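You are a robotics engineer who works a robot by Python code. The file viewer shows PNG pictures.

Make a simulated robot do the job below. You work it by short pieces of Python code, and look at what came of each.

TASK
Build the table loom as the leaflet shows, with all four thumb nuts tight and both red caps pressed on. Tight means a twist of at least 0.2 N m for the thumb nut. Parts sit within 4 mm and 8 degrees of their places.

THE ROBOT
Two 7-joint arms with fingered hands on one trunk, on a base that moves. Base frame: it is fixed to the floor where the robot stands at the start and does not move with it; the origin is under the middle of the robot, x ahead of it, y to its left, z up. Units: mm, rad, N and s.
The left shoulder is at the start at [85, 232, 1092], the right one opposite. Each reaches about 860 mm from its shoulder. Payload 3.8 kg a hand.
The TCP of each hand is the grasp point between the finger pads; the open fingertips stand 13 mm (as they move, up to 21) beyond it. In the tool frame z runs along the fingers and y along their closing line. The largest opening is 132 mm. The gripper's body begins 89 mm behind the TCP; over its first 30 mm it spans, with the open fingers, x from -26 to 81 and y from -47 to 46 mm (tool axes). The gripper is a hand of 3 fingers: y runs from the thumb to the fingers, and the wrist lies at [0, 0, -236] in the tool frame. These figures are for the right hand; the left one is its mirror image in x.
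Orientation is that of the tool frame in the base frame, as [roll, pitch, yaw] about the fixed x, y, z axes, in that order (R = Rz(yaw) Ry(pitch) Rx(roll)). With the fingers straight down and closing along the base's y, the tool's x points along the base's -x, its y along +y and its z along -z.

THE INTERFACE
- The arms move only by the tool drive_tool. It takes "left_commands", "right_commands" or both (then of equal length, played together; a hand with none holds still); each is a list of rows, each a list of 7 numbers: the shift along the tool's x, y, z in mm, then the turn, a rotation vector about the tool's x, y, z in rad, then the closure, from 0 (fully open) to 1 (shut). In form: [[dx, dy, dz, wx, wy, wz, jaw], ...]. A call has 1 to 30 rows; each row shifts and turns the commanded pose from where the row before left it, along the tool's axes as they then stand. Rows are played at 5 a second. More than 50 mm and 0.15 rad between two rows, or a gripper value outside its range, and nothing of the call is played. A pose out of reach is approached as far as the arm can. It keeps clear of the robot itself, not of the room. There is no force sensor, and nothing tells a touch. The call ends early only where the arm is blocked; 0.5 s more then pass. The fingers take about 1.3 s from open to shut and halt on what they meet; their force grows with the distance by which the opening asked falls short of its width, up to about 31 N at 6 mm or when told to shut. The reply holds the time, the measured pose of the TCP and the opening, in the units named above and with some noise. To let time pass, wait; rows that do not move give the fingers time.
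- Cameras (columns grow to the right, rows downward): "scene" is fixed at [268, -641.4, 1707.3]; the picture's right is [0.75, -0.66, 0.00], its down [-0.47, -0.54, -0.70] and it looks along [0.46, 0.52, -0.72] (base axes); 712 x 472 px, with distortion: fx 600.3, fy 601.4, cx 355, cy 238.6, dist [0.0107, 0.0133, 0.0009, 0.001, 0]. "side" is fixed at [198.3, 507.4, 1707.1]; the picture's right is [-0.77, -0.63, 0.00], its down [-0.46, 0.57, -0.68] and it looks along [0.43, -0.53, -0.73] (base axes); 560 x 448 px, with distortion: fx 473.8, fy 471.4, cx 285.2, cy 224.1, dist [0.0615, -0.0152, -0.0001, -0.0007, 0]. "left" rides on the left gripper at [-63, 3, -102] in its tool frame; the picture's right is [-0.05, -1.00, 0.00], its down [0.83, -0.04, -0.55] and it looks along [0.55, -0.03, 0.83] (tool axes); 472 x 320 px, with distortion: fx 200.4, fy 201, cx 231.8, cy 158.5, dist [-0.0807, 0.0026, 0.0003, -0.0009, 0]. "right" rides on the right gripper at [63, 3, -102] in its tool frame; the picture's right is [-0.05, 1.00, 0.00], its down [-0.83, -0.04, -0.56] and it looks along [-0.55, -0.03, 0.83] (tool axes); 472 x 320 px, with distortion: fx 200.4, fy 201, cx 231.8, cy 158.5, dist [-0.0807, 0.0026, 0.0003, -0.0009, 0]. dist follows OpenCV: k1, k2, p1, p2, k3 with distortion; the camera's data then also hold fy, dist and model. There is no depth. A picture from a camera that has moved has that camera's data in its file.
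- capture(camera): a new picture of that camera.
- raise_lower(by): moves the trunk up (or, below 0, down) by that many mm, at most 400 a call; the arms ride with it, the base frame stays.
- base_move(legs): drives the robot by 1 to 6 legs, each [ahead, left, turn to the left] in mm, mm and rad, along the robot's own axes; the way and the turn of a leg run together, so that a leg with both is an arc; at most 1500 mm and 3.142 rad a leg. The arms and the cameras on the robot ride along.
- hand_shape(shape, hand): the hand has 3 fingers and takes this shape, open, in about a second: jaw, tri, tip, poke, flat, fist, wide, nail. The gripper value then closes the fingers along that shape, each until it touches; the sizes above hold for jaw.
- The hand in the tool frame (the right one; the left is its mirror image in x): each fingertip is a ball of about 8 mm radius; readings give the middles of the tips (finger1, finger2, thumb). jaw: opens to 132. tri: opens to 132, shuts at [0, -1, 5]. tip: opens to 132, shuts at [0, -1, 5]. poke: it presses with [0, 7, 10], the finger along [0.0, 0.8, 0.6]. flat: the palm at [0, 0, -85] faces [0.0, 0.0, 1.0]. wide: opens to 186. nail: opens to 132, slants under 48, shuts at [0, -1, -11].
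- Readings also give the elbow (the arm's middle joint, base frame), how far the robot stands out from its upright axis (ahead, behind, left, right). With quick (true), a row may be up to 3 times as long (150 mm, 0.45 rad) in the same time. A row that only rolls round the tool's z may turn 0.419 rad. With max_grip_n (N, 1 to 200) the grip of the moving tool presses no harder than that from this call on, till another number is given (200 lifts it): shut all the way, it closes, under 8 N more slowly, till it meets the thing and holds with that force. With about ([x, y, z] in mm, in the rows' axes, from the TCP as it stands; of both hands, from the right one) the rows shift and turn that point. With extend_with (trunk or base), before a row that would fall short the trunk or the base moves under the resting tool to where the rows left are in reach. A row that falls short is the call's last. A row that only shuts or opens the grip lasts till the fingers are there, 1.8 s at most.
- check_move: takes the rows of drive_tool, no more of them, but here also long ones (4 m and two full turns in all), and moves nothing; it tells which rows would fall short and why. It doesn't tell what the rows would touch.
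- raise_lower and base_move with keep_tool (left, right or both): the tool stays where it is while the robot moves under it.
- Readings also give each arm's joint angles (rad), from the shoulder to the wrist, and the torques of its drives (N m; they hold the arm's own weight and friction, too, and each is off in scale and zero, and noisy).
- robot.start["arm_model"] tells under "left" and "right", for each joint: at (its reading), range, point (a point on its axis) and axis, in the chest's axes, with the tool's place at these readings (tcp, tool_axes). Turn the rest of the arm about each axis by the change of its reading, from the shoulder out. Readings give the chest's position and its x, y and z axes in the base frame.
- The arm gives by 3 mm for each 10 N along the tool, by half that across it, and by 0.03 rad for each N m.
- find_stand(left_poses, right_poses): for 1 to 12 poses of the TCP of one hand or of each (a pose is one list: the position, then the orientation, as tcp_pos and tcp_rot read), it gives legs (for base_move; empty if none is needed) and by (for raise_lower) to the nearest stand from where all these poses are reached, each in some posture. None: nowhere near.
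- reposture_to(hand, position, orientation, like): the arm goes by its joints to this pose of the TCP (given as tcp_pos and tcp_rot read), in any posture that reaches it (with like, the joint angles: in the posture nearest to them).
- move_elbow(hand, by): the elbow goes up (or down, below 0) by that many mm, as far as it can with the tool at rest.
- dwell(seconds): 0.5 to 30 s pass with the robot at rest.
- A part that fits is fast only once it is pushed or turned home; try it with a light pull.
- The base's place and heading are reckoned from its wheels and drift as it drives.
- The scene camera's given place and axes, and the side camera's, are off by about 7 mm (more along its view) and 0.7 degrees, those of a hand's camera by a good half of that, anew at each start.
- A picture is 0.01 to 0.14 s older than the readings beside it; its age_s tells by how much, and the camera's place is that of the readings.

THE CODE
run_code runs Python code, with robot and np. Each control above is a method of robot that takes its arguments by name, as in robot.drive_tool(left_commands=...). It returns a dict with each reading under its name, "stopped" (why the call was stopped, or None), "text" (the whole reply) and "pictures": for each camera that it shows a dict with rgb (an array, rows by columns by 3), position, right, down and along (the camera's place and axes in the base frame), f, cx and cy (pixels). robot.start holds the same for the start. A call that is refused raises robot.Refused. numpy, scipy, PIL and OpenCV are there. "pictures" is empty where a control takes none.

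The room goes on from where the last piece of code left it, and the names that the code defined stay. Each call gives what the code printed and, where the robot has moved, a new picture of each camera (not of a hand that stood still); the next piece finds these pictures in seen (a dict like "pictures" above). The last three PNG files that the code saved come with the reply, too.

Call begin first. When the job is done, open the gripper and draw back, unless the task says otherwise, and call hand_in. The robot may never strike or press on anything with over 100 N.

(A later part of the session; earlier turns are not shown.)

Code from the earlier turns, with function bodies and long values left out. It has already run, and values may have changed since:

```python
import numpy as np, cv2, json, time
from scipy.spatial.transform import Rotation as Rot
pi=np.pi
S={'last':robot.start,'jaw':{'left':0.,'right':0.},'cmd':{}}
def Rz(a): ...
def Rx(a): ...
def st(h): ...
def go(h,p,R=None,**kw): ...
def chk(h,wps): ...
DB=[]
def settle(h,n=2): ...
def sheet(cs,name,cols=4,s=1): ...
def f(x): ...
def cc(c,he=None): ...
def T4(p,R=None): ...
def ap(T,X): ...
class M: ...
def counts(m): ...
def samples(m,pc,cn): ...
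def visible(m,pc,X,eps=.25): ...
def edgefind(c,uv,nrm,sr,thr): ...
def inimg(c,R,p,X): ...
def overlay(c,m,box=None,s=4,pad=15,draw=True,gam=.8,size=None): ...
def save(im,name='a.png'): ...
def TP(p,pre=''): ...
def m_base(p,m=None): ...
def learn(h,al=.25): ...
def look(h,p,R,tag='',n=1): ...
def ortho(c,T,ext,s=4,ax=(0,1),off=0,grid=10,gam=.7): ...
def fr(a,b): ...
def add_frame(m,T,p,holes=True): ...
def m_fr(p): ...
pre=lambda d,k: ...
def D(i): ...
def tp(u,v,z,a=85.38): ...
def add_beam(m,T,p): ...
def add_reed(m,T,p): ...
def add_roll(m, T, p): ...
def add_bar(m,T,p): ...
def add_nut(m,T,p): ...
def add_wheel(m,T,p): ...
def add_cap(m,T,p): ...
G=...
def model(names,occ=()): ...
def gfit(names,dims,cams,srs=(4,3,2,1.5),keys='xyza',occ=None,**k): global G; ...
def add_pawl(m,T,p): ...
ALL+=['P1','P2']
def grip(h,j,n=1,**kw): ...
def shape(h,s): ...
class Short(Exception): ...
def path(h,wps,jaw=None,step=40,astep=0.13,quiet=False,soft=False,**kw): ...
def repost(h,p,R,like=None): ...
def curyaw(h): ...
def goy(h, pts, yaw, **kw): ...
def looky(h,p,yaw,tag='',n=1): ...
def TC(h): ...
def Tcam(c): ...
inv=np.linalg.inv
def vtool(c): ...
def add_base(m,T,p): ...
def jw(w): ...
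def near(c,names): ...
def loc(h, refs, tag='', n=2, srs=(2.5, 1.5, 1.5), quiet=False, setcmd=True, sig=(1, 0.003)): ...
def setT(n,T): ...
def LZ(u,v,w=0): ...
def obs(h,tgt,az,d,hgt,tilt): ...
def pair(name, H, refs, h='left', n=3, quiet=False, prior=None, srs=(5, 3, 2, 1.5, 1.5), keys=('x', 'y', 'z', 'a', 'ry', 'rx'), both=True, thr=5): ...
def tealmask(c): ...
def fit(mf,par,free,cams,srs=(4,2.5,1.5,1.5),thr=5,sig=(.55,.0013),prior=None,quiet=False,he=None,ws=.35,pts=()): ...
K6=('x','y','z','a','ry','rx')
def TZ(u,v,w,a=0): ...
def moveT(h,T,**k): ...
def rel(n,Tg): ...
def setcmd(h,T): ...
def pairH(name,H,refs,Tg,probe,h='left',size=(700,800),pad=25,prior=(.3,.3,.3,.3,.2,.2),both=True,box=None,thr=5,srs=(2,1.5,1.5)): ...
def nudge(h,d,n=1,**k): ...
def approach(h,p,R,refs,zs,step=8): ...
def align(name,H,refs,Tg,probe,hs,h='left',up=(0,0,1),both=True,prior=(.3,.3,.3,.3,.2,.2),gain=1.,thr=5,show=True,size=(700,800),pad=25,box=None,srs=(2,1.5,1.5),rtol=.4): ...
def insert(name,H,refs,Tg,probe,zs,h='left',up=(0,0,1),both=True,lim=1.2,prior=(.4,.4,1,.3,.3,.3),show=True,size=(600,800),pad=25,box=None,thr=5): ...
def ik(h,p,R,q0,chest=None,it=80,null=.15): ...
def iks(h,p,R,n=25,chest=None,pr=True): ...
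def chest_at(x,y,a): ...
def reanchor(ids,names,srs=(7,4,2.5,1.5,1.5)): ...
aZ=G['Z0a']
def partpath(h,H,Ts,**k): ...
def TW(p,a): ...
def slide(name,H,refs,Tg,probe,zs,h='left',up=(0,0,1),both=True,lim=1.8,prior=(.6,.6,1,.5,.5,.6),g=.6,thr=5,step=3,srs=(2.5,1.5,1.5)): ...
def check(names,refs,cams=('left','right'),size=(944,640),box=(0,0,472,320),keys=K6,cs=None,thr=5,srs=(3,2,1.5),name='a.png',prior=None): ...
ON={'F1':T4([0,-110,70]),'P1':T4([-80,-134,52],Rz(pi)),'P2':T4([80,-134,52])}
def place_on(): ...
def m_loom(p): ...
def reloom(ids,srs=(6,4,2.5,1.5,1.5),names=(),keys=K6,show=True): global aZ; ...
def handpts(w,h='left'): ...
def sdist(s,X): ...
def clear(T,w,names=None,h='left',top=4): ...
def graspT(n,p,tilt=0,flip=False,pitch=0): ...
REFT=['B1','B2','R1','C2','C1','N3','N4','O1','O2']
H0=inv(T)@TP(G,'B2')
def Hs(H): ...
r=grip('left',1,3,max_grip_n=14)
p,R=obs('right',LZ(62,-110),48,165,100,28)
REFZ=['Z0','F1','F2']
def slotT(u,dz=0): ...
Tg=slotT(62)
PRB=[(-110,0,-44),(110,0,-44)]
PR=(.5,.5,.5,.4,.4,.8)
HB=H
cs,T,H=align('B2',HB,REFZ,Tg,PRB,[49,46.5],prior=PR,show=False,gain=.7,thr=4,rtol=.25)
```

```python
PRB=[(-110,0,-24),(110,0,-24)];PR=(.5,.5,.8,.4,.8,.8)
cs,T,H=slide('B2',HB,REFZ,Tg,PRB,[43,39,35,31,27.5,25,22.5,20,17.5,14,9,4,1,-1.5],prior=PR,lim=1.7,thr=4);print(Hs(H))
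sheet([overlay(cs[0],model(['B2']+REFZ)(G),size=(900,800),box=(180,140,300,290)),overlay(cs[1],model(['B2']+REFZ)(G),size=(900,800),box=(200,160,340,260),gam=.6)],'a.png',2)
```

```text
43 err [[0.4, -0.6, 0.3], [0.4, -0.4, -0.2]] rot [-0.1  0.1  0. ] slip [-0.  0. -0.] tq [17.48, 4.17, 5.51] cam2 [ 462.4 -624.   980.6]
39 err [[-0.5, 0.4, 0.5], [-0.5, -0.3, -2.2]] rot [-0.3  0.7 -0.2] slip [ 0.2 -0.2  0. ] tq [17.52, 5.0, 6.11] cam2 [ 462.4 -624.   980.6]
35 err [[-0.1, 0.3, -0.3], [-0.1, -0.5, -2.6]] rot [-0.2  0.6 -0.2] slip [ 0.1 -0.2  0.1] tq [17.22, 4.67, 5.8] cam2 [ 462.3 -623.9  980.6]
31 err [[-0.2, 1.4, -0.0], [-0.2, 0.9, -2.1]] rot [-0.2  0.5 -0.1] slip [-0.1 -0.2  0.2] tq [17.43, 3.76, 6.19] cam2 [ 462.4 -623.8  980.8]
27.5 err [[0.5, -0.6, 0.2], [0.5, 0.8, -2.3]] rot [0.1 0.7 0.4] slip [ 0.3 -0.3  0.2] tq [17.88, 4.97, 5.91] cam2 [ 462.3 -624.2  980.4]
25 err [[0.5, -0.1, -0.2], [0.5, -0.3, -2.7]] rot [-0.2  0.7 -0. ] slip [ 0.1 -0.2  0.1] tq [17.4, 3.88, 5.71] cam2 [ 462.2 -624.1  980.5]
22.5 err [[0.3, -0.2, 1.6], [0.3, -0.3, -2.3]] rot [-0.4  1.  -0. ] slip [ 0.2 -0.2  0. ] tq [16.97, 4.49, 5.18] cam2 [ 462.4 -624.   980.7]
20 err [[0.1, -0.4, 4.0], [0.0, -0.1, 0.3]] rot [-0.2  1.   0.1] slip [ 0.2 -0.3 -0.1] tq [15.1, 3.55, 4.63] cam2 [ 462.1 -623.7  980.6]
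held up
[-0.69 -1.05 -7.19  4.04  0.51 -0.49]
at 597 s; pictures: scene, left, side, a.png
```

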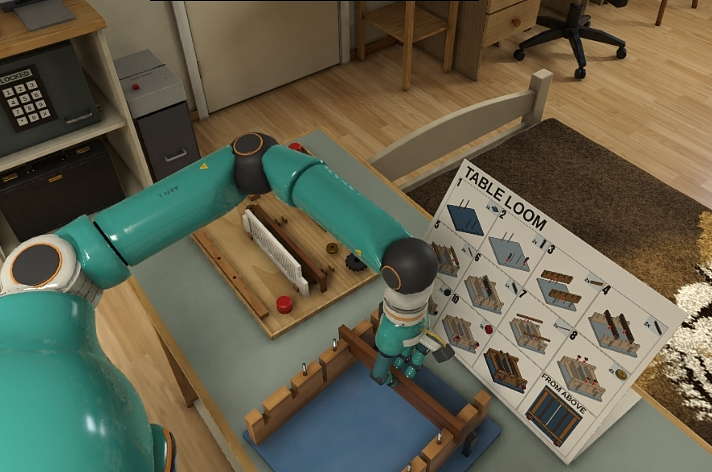

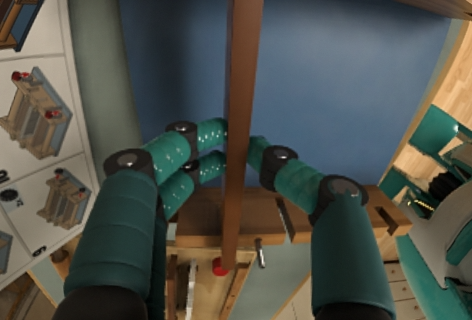

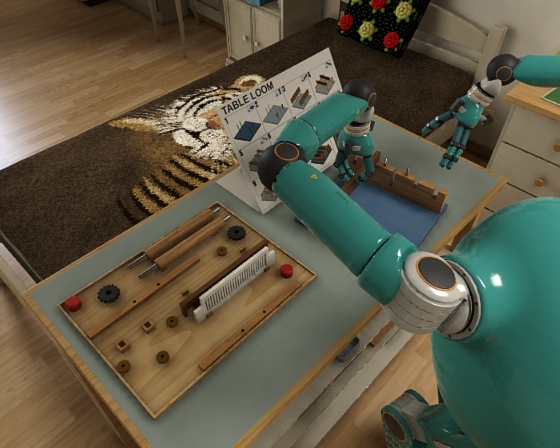

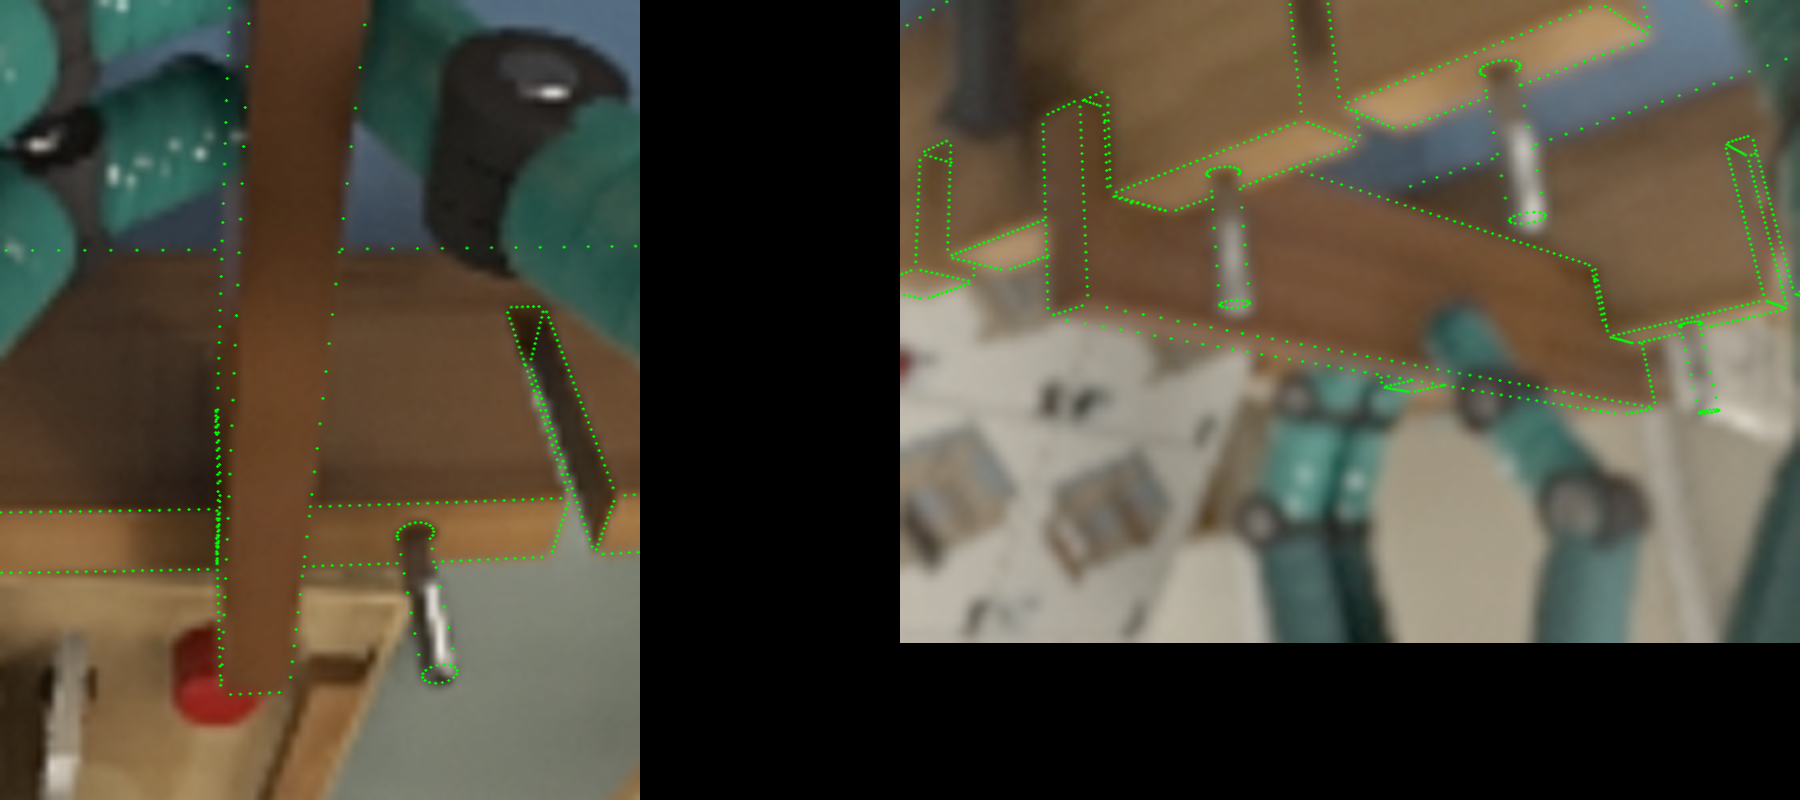

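```python
HB=H.copy();HB[:3,3]+=[0,0,.3]
Tg2=Tg@T4([-.45,.15,0])
nudge('left',[0,0,7],3)
cs,T,H=align('B2',HB,REFZ,Tg2,PRB,[28,26],prior=PR,show=False,gain=.8,thr=4,rtol=.25);print(Hs(H))
cs,T,H=slide('B2',HB,REFZ,Tg2,PRB,[23.5,21.5,19.5,17,14,9,4,1,-1.5],prior=PR,lim=1.7,thr=4);print(Hs(H))
sheet([overlay(cs[0],model(['B2']+REFZ)(G),size=(900,800),box=(180,140,300,290)),overlay(cs[1],model(['B2']+REFZ)(G),size=(900,800),box=(200,160,340,260),gam=.6)],'a.png',2)
```

```text
28 err [[-0.23, -1.26, -0.97], [-0.24, 0.69, -0.34]] rot [ 0.27 -0.16  0.51]
26 err [[-0.06, -0.65, -1.91], [-0.09, 1.05, 1.3]] rot [ 0.19 -0.84  0.44]
[-0.85 -0.99 -6.79  3.78  1.29 -0.18]
23.5 err [[-0.3, -0.6, 0.5], [-0.3, 0.3, 0.5]] rot [-0.5  0.   0.2] slip [-0.2  0.1  0.1] tq [16.21, 3.81, 4.81] cam2 [ 462.2 -623.8  980.6]
21.5 err [[0.2, 0.3, -1.8], [0.2, 0.1, 0.0]] rot [-0.1 -0.5 -0.1] slip [0.1 0.1 0.4] tq [17.54, 4.8, 5.71] cam2 [ 462.4 -624.1  980.6]
19.5 err [[0.4, 0.2, -1.2], [0.4, 0.2, 1.1]] rot [-0.  -0.6 -0. ] slip [0.  0.1 0.2] tq [17.69, 4.23, 5.64] cam2 [ 462.2 -624.   980.5]
17 err [[0.3, 0.1, -1.7], [0.3, 0.1, 0.7]] rot [-0.1 -0.6 -0. ] slip [0.1 0.1 0.3] tq [17.54, 4.11, 5.93] cam2 [ 462.3 -623.9  980.5]
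14 err [[0.1, 0.1, -1.6], [0.1, -0.0, 0.6]] rot [-0.1 -0.6 -0. ] slip [0.  0.1 0.3] tq [17.33, 4.39, 5.85] cam2 [ 462.4 -624.   980.7]
9 err [[0.0, -0.0, -1.9], [-0.0, -0.0, 0.0]] rot [-0.2 -0.5 -0. ] slip [0.  0.  0.5] tq [17.63, 4.38, 5.84] cam2 [ 462.4 -624.   980.6]
4 err [[-0.5, -0.5, -2.5], [-0.5, -0.5, 1.3]] rot [-0. -1.  0.] slip [-0.3  0.   0.3] tq [17.78, 4.44, 5.8] cam2 [ 462.2 -623.8  980.5]
1 err [[-0.2, -0.8, -1.0], [-0.2, -0.4, -0.2]] rot [ 0.  -0.2  0.1] slip [-0.3  0.1  0.3] tq [17.28, 4.62, 6.0] cam2 [ 462.3 -623.9  980.5]
-1.5 err [[-0.4, -0.5, 1.5], [-0.4, -0.6, 1.3]] rot [ 0.1  0.  -0. ] slip [-0.2  0.1  0.1] tq [15.23, 4.23, 4.73] cam2 [ 462.2 -623.9  980.5]
[-0.88 -0.95 -6.78  3.55  0.83 -0.15]
at 608 s; pictures: scene, left, side, a.png
```

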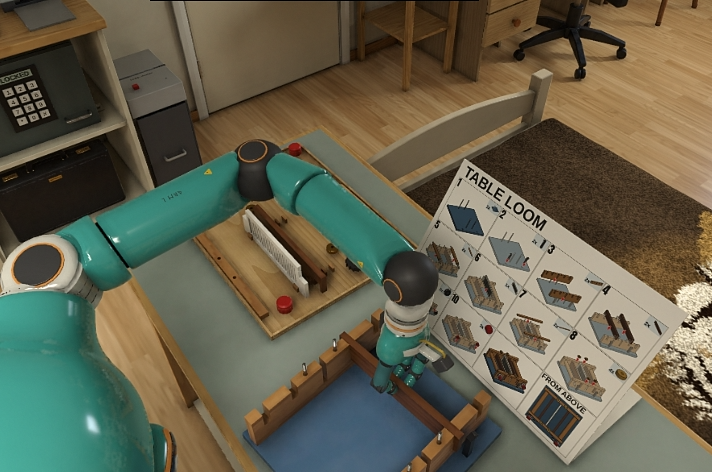

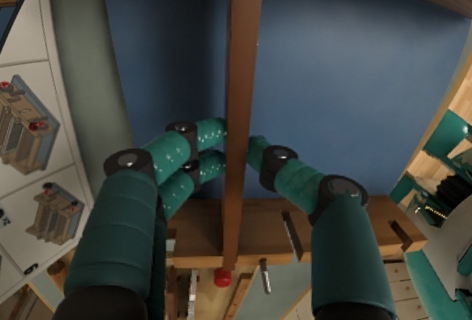

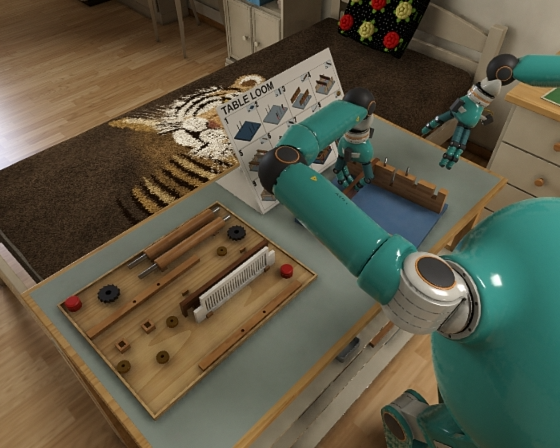

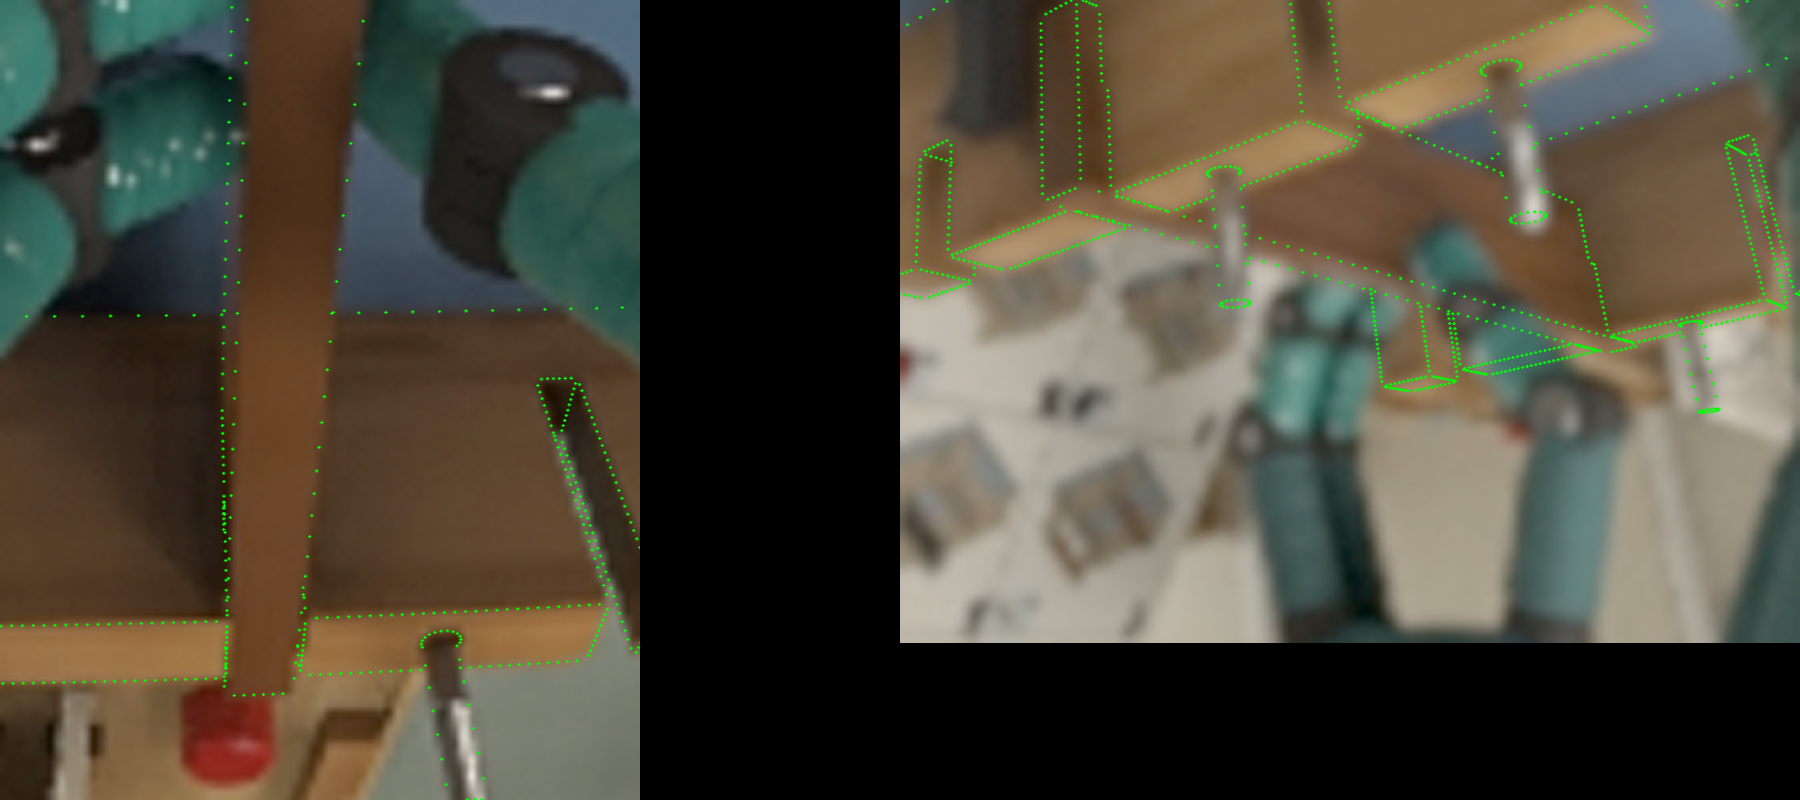

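```python
nudge('left',[0,0,1.3]);grip('left',jw(18),2);grip('left',jw(30),2);nudge('left',[0,0,70],5)
ON['B2']=inv(TP(G,'Z0'))@slotT(62);setT('B2',slotT(62));ALL.append('B2')
ids=[looky('left',[630,-320,965],-87,'re')]
goy('left',[[690,-100,970],[725,77,935]],-94.7,quiet=True)
Tq=graspT('B1',[0,-3,-8],28,True);print(clear(Tq,20),clear(T4([0,0,15])@Tq,20))
r=grip('left',jw(20.5),3);print(r['left_gripper_width'],r['left_fingertips'])
REFT=['B1','R1','C2','C1','N3','N4','O1','O2']
go('left',Tq[:3,3]+[0,0,75],Tq[:3,:3]);settle('left')
c,T=loc('left',REFT)
p,_=fit(model(REFT),G,[n+k for n in('B1','R1') for k in('x','y','a','rx')],[c],srs=(2,1.5),prior={n+k:1 for n in('B1','R1') for k in K6});print([G[n+k] for n in('B1','R1') for k in('x','y','a','rx')])
c,T=approach('left',Tq[:3,3],Tq[:3,:3],REFT,[50,30,16,7,0]);st('left');print(clear(T,r['left_gripper_width']))
save(overlay(c,model(['B1','R1'])(G),box=(100,30,372,260),s=5,gam=.55))
```

```text
[(1.7, 'B1', 'thumb'), (2.2, 'R1', 'thumb'), (2.5, 'B1', 'finger'), (14.9, 'floor', '')] [(2.5, 'B1', 'finger'), (3.9, 'R1', 'thumb'), (7.7, 'B1', 'thumb'), (29.9, 'floor', '')]
19.9 [[-12.3, 17.8, 5.5], [12.2, 17.8, 5.0], [-0.3, -19.1, 4.5]]
left pos [726.2  75.9 917.4] err [ 3.97 -0.69 -0.68] [-0.31 -0.27 -0.19] w 20.3 q [ 1.92  1.49 -1.48  1.32 -1.09  1.91 -2.59] t 618.5
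 | med 0.25 [381]
vis [724.44  75.72 916.79] -cmd [ 2.22 -0.86 -1.29] [-0.23 -0.24 -0.17] -meas [-1.96 -0.28 -0.41]
B1x=719.40(0.20) B1y=77.08(0.50) B1a=85.27(0.11) B1rx=0.77(0.43) R1x=685.46(0.21) R1y=79.58(0.43) R1a=85.37(0.12) R1rx=0.32(0.25) | med 0.24 [381]
[np.float64(719.2354407824876), np.float64(76.83003822674216), np.float64(85.33131251162213), np.float64(0.0), np.float64(685.3497969034205), np.float64(79.5505239021187), np.float64(85.31009978108435), np.float64(0.0)]
50 off [-0.02  1.17  0.02] [ 0.01  0.17 -0.11]
30 off [-0.01 -0.7  -0.47] [ 0.02  0.13 -0.1 ]
16 off [-0.32 -0.72 -0.42] [ 0.09  0.12 -0.14]
7 off [-0.44  0.48 -0.21] [ 0.04  0.06 -0.14]
0 off [ 0.35  0.08 -0.29] [ 0.03  0.08 -0.08]
left pos [723.7  76.  842.1] err [ 1.26 -0.63 -0.81] [ 0.11 -0.02 -0.19] w 20.3 q [ 1.78  1.46 -1.49  1.33 -1.12  1.76 -2.62] t 624.7
[(1.3, 'B1', 'thumb'), (2.6, 'R1', 'thumb'), (2.8, 'B1', 'finger'), (14.6, 'floor', '')]
at 625 s; pictures: scene, left, side, a.png
```

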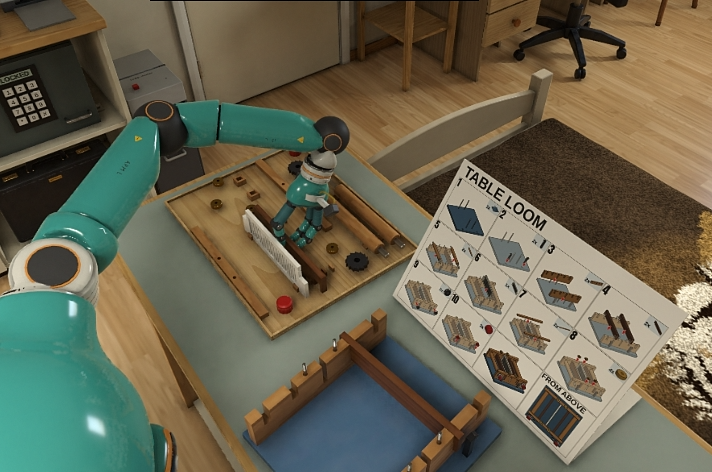

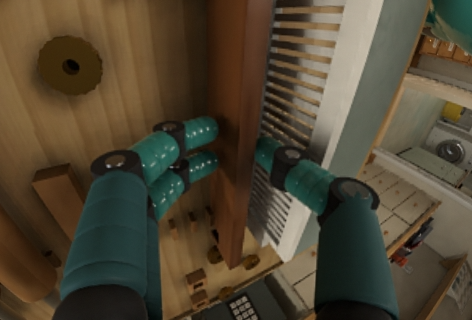

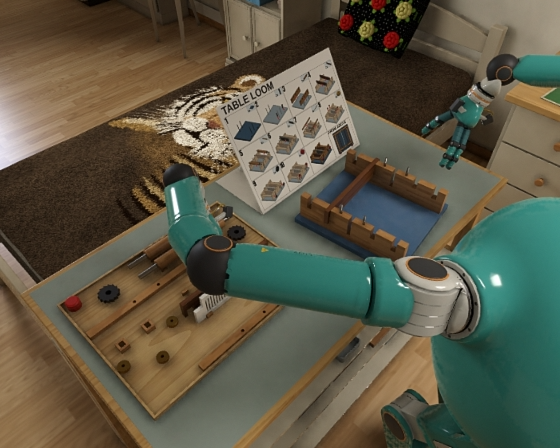

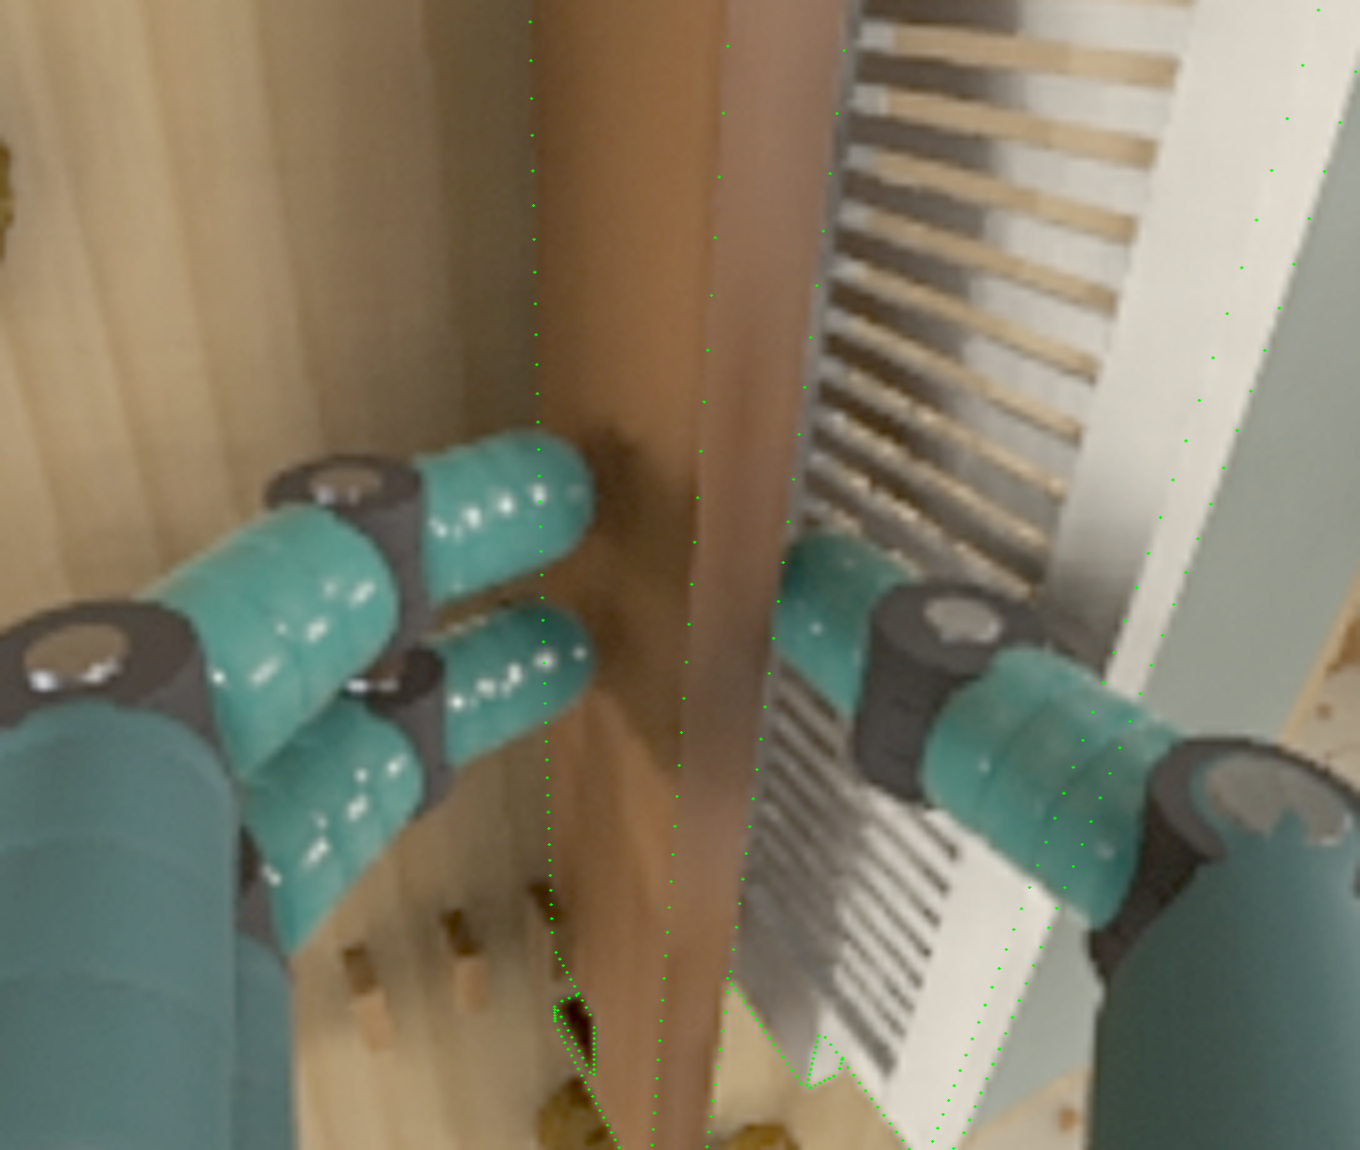

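```python
H0=inv(T)@TP(G,'B1')
r=grip('left',1,3,max_grip_n=7);print(r['left_gripper_width'],r['left_fingertips'])
r=grip('left',1,3,max_grip_n=12);print(r['left_gripper_width'],r['left_fingertips'])
REFT.remove('B1');ALL.remove('B1')
nudge('left',[0,0,13],5);nudge('left',[12,0,12],4);settle('left')
cs,T,H=pair('B1',H0@T4([0,0,-8])@T4([0,0,0],Rx(np.radians(18)))@T4([0,0,8]),REFT,both=False,prior=(2,2,1.5,4,3,8));print(Hs(H0),Hs(H),S['last']['left_fingertips'])
save(overlay(cs[0],model(['B1','R1'])(G),box=(100,0,372,300),s=4,gam=.6))
```

```text
11.6 [[-12.3, 15.0, 5.0], [11.9, 14.0, 6.1], [0.1, -14.1, 3.3]]
11.9 [[-12.0, 13.6, 4.6], [11.6, 12.8, 3.8], [0.4, -13.9, 2.9]]
B1x=732.79(0.91) B1y=76.23(1.90) B1z=876.25(1.13) B1a=84.06(0.40) B1ry=-0.46(0.63) B1rx=17.56(0.57) | med 0.21 [282]
[-0.11 -6.85 -5.73 28.09 -0.06  0.06] [-0.38 -5.24 -6.22 10.61  0.93 -0.82] [[-12.3, 11.7, 4.5], [12.1, 11.5, 5.2], [0.0, -11.9, 3.3]]
at 630 s; pictures: scene, left, side, a.png
```

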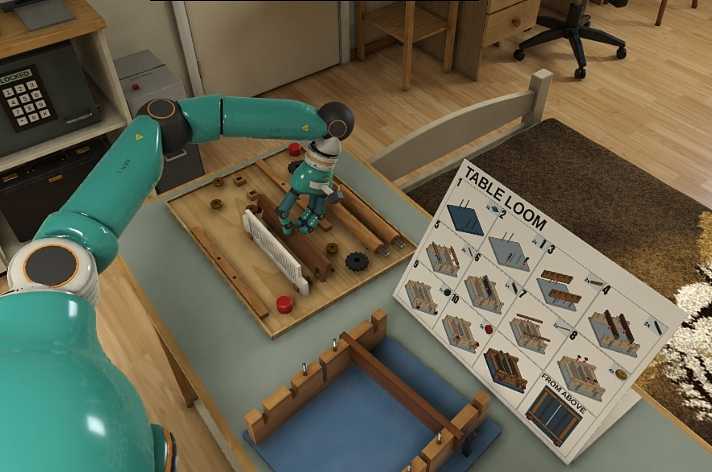

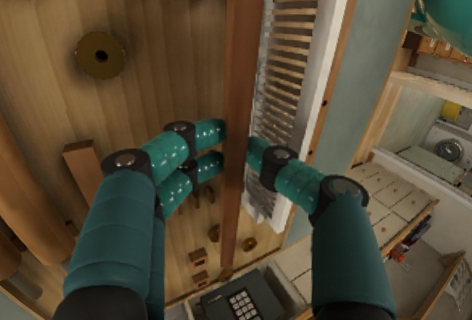

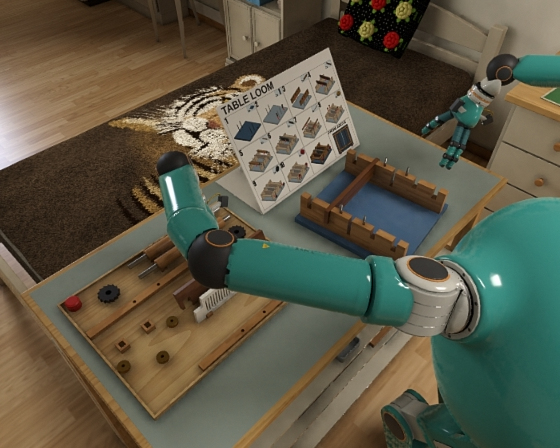

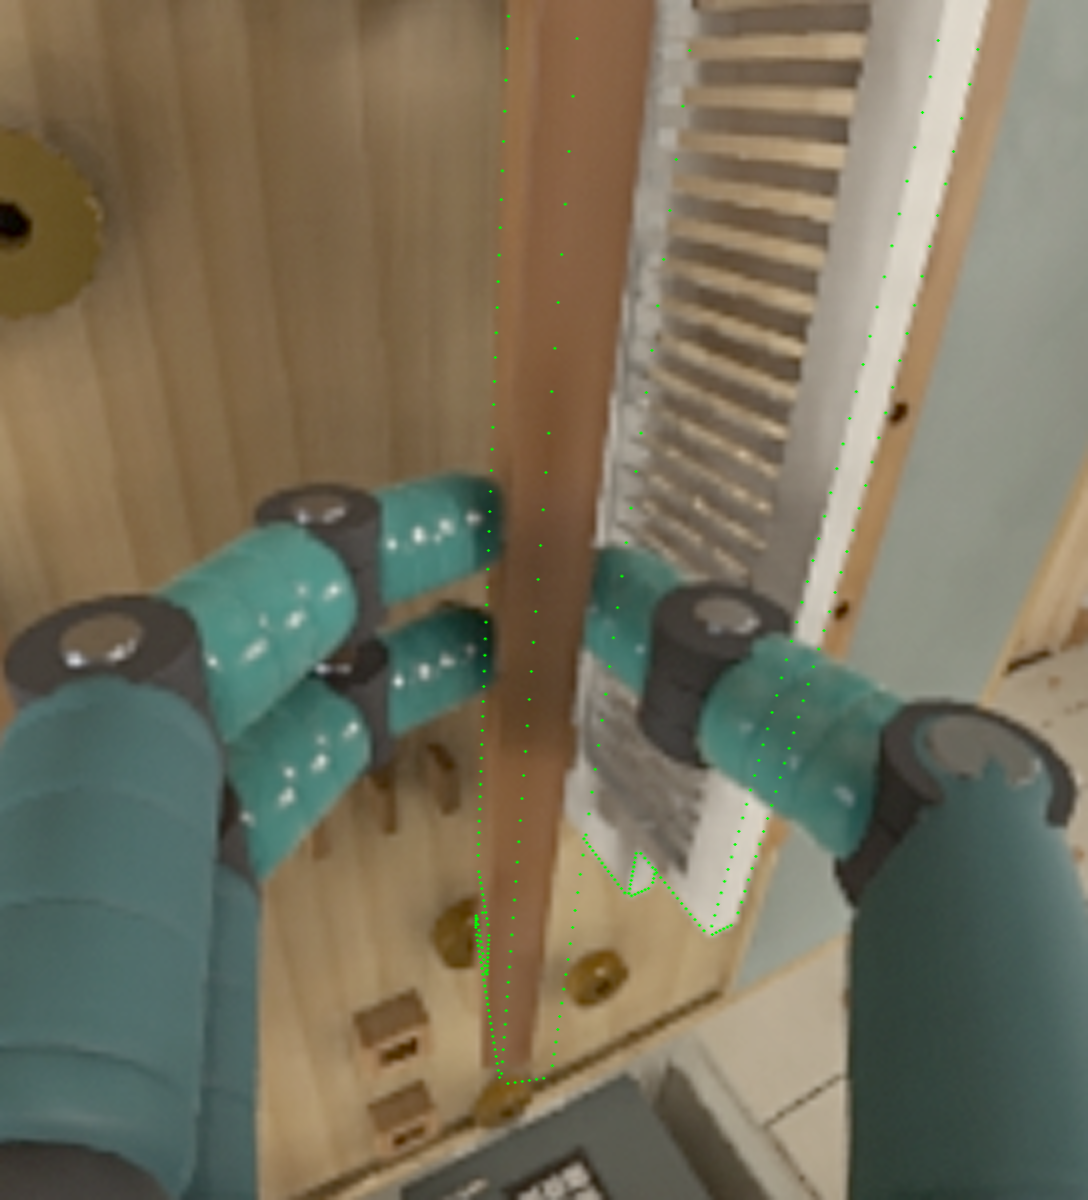

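```python
nudge('left',[10,0,45],4);grip('left',1,2,max_grip_n=24);nudge('left',[0,0,70],3);settle('left')
cs,T,H=pair('B1',HB,REFT,both=False,prior=(2,2,2,3,3,4));print(Hs(H));HB=H
save(overlay(cs[0],model(['B1','R1'])(G),box=(100,0,372,300),s=3,gam=.6),'b.png')
Tg=slotT(-62)
p,R=obs('right',LZ(-62,-110),62,150,100,28);chk('right',[(p,R)]);print(clear(T4(p,R),132,h='right'))
go('right',(S['cmd']['right'][0]+p)/2+[0,-20,20],R);go('right',p,R)
partpath('left',HB,[TW([680,-100,995],88),TW(LZ(-62,0,176),aZ+90),T4([0,0,62])@Tg],step=30,astep=.09)
settle('right');settle('left')
REFZ=['Z0','F1','F2','B2']
cs,T,H=pair('B1',HB,REFZ,prior=(1.5,1.5,1.5,1,1,2),srs=(4,3,2,1.5,1.5),thr=4);print(Hs(H));HB=H
sheet([overlay(c,model(['B1']+REFZ)(G),size=(944,640),box=(0,0,472,320)) for c in cs],'a.png',2)
```

```text
B1x=746.62(0.58) B1y=77.29(1.87) B1z=990.63(0.96) B1a=84.58(0.31) B1ry=0.47(0.56) B1rx=24.66(0.23) | med 0.23 [350]
[-0.56 -0.45 -7.09  3.47 -0.19 -0.79]
every row is in reach
right fingertips at the last pose, as now bent (base frame): [[382.0, -538.0, 909.0], [392.0, -519.0, 921.0], [518.0, -599.0, 916.0]]
[(83.8, 'F1', 'finger'), (93.7, 'floor', ''), (110.4, 'Z0', 'finger'), (118.8, 'P1', 'finger')]
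right pos [ 492.8 -577.7  941.5] err [ 0.96 -1.07  2.5 ] [ 0.08 -0.13  0.04] w 132.0 q [ 1.79  1.74 -1.25  1.93  2.18 -1.19 -2.48] t 633.9
right pos [ 450.9 -564.3  917.9] err [ 1.01  0.03 -1.1 ] [-0.07 -0.17  0.05] w 132.0 q [ 1.72  1.87 -1.26  2.1   2.18 -1.09 -2.49] t 634.7
left pos [ 514.5 -321.2  947.2] err [-0.42  1.01  2.94] [-0.11 -0.12 -0.19] w 10.7 q [ 2.48  0.74 -1.64  1.84 -1.06  1.3  -1.24] t 639.0
B1x=513.41(0.13) B1y=-322.08(0.45) B1z=954.64(0.19) B1a=92.57(0.06) B1ry=0.51(0.09) B1rx=1.19(0.21) | med 0.31 [381, 906]
[-0.61  0.02 -7.93  2.17 -0.43 -0.67]
at 640 s; pictures: scene, right, left, side, b.png, a.png
```

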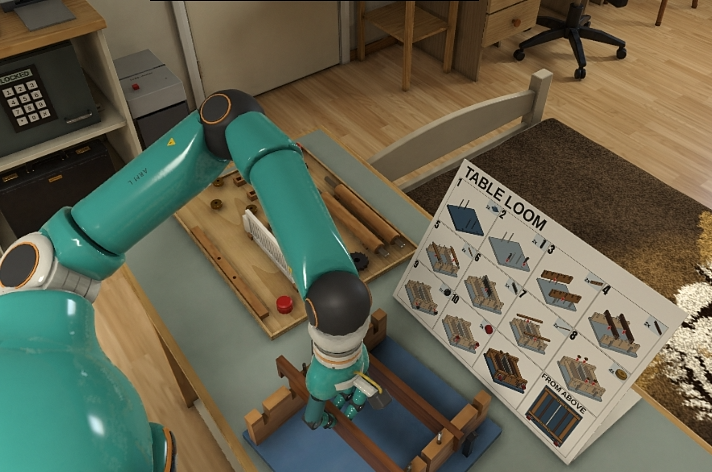

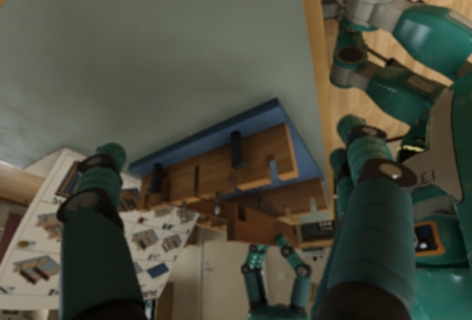

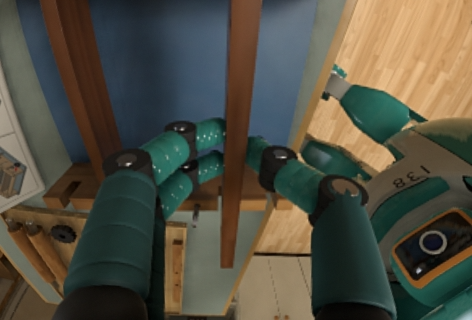

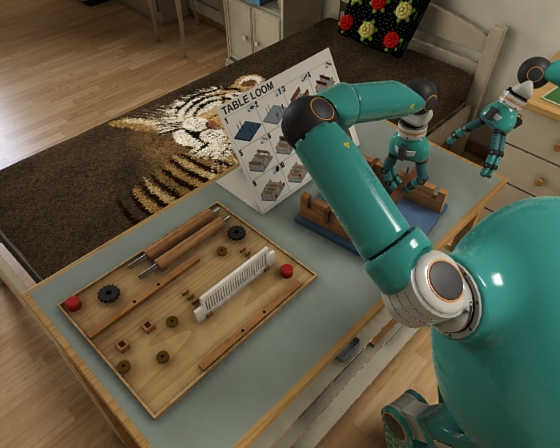

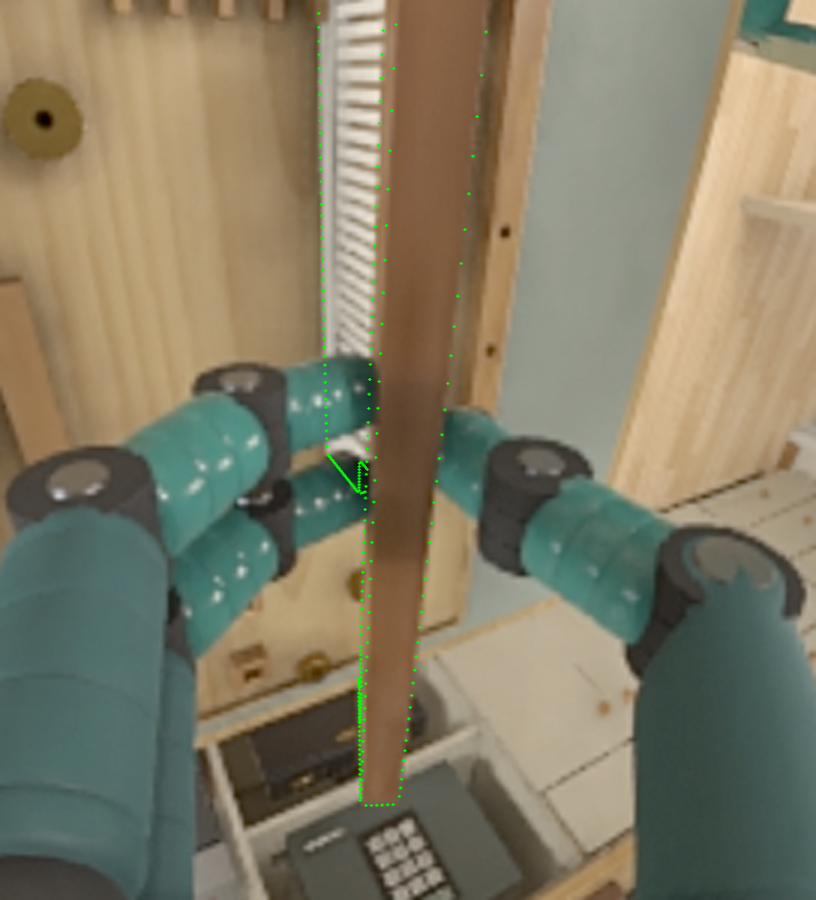

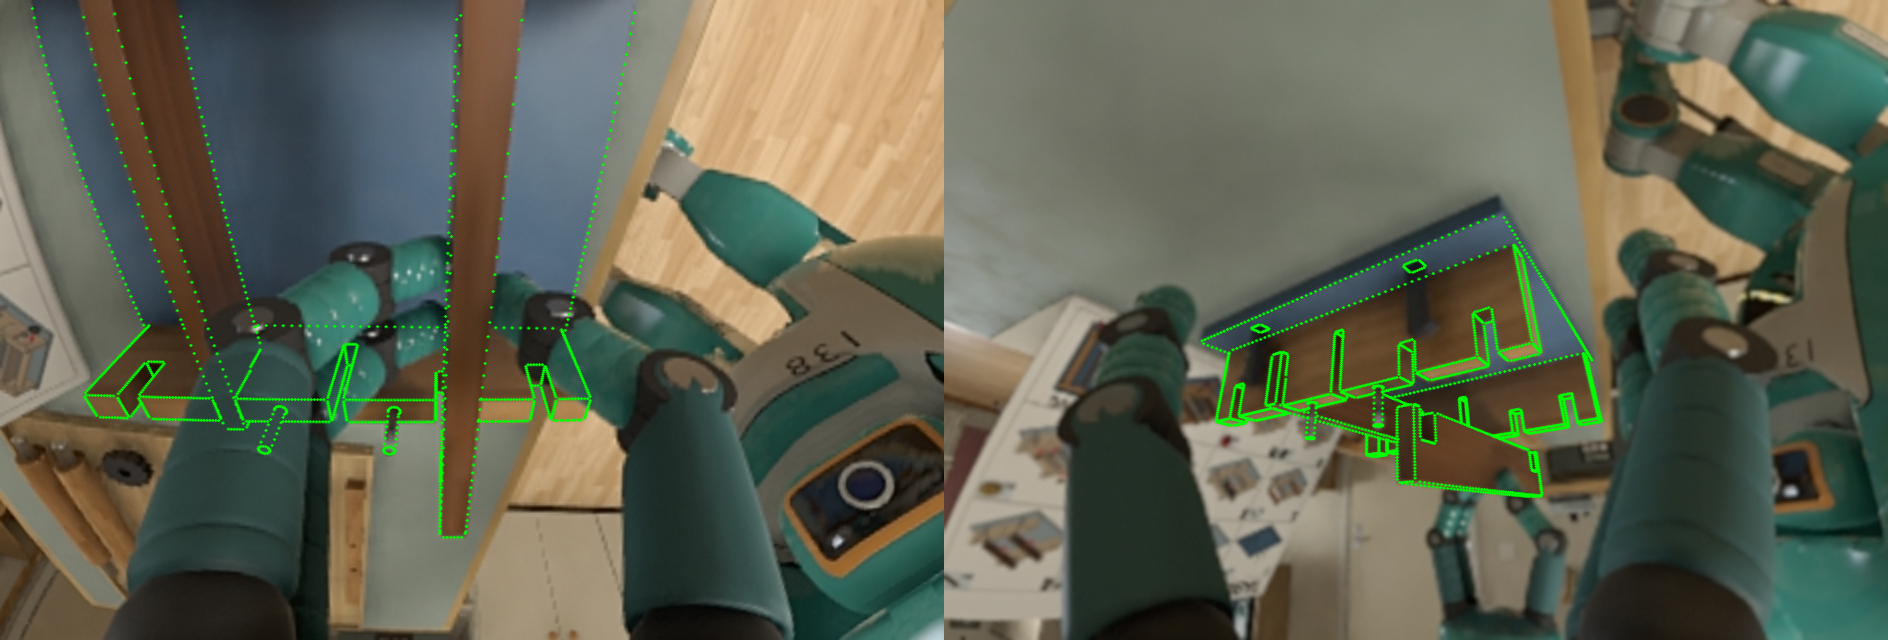

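```python
c3=[{**c,'sig':(.5,.0013)} for c in cs]+[cc(DB[ids[0]])]
p,_=fit(model(REFZ+['B1']),G,[n+k for n in('F1','F2','B2') for k in'xya'],c3[:2],srs=(2,1.5),prior={n+k:(.4 if k!='a' else .2) for n in('F1','F2','B2') for k in'xya'});p.pop('_dx');G.update(p)
for n in('F1','F2','B2'):
    ON[n]=inv(TP(G,'Z0'))@TP(G,n);print(n,ON[n][:3,3],Rot.from_matrix(ON[n][:3,:3]).as_euler('ZYX',degrees=True))
Tg=slotT(-62)@T4([-.2,0,0]);setcmd('left',T);PRB=[(-110,0,-34),(110,0,-34)]
cs,T,H=align('B1',HB,REFZ,Tg,PRB,[57,52],prior=PR,show=False,thr=4,rtol=.25);print(Hs(H));HB=H
cs,T,H=align('B1',HB,REFZ,Tg,PRB,[49,46.5],prior=PR,show=False,gain=.7,thr=4,rtol=.25);print(Hs(H))
cs,T,H=slide('B1',HB,REFZ,Tg,PRB,[43,39,35,31,27.5,25,22.5,20,17.5,14,9,4,1,-1.5],prior=PR,lim=2.2,thr=4,g=.4);print(Hs(H))
sheet([overlay(cs[0],model(['B1']+REFZ)(G),size=(900,800),box=(180,140,300,290)),overlay(cs[1],model(['B1']+REFZ)(G),size=(900,800),box=(180,150,320,260),gam=.6)],'a.png',2)
```

```text
F1x=581.57(0.17) F1y=-429.82(0.23) F1a=2.54(0.10) F2x=572.00(0.12) F2y=-209.79(0.27) F2a=2.75(0.08) B2x=639.04(0.16) B2y=-317.22(0.35) B2a=92.51(0.13) | med 0.29 [377, 878]
F1 [  -0.72 -110.69   70.36] [-0.03  0.11  0.3 ]
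F2 [ -0.39 109.55  70.07] [ 0.17  0.16 -0.09]
B2 [61.76 -0.79 70.07] [89.93  0.    0.  ]
57 err [[-0.97, -0.85, -1.31], [-0.98, 1.07, -1.39]] rot [-0.01  0.02  0.5 ]
52 err [[-0.24, -0.64, 0.28], [-0.24, -0.71, 0.02]] rot [-0.01  0.07 -0.02]
[-0.65 -0.38 -7.51  2.35 -0.3  -0.21]
49 err [[0.17, 0.67, 0.62], [0.16, -1.29, 0.39]] rot [-0.06  0.06 -0.51]
46.5 err [[0.22, -0.3, 0.33], [0.22, -0.35, 0.24]] rot [-0.09  0.02 -0.01]
[-0.84 -0.41 -7.56  2.44 -0.28 -0.17]
43 err [[0.2, -0.4, -0.6], [0.2, -0.3, -0.4]] rot [-0. -0.  0.] slip [-0.2 -0.   0. ] tq [15.07, 4.37, 5.04] cam2 [ 397.7 -654.9  980.7]
39 err [[0.1, -0.4, -0.8], [0.1, -0.4, -0.5]] rot [-0.  -0.1 -0. ] slip [-0.2 -0.   0.2] tq [15.66, 4.56, 5.22] cam2 [ 397.6 -654.9  980.6]
35 err [[-0.3, 1.0, -0.1], [-0.3, 1.1, -0.0]] rot [-0.2 -0.   0. ] slip [-0.4 -0.  -0. ] tq [14.73, 4.21, 5.28] cam2 [ 397.7 -655.   980.6]
31 err [[0.6, -0.1, -0.3], [0.6, 0.3, -0.4]] rot [0.  0.  0.1] slip [ 0. -0.  0.] tq [15.15, 4.97, 5.31] cam2 [ 397.6 -655.2  980.5]
27.5 err [[-0.4, -0.1, -0.3], [-0.4, 0.1, -0.5]] rot [0.  0.1 0.1] slip [-0.  -0.1  0.1] tq [15.25, 4.35, 5.6] cam2 [ 397.7 -655.2  980.5]
25 err [[-0.6, -0.7, -0.9], [-0.6, 0.4, -0.9]] rot [0.5 0.  0.3] slip [0.  0.3 0. ] tq [15.39, 4.41, 5.43] cam2 [ 397.6 -655.2  980.5]
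22.5 err [[-0.2, -0.8, -0.2], [-0.2, -0.0, -0.5]] rot [0.1 0.1 0.2] slip [-0.2 -0.  -0. ] tq [14.64, 4.61, 5.32] cam2 [ 397.7 -655.1  980.5]
20 err [[-0.0, -0.5, -0.1], [-0.0, 0.1, -0.3]] rot [0.5 0.  0.2] slip [-0.2  0.  -0. ] tq [15.44, 4.05, 4.74] cam2 [ 397.6 -655.1  980.4]
17.5 err [[-0.3, 0.0, -1.4], [-0.3, 0.7, 1.4]] rot [ 0.5 -0.7  0.2] slip [-0.1 -0.   0.1] tq [15.59, 3.95, 5.53] cam2 [ 397.6 -655.1  980.5]
14 err [[0.0, -0.0, -0.7], [0.0, 1.1, -0.5]] rot [ 0.6 -0.1  0.3] slip [-0.   0.2  0.2] tq [14.43, 3.79, 4.95] cam2 [ 397.6 -655.1  980.5]
9 err [[0.1, -0.0, 0.7], [0.1, 1.2, 0.3]] rot [0.9 0.1 0.3] slip [0.  0.2 0. ] tq [14.54, 4.02, 4.78] cam2 [ 397.6 -655.   980.5]
4 err [[0.1, -0.1, 0.1], [0.1, 0.7, -0.2]] rot [0.7 0.1 0.2] slip [ 0.1  0.1 -0.1] tq [15.76, 4.26, 5.19] cam2 [ 397.6 -655.   980.2]
1 err [[0.2, 0.1, 0.7], [0.2, 0.5, 0.1]] rot [0.6 0.1 0.1] slip [ 0.2 -0.  -0.2] tq [15.17, 4.17, 4.99] cam2 [ 397.6 -655.1  980.4]
-1.5 err [[0.1, -0.0, 1.4], [0.1, 0.4, 1.3]] rot [0.5 0.  0.1] slip [ 0.1 -0.1 -0.2] tq [14.73, 4.1, 4.78] cam2 [ 397.5 -655.   980.4]
[-0.58 -0.48 -7.68  1.9  -0.34 -0.07]
at 657 s; pictures: scene, left, side, a.png
```

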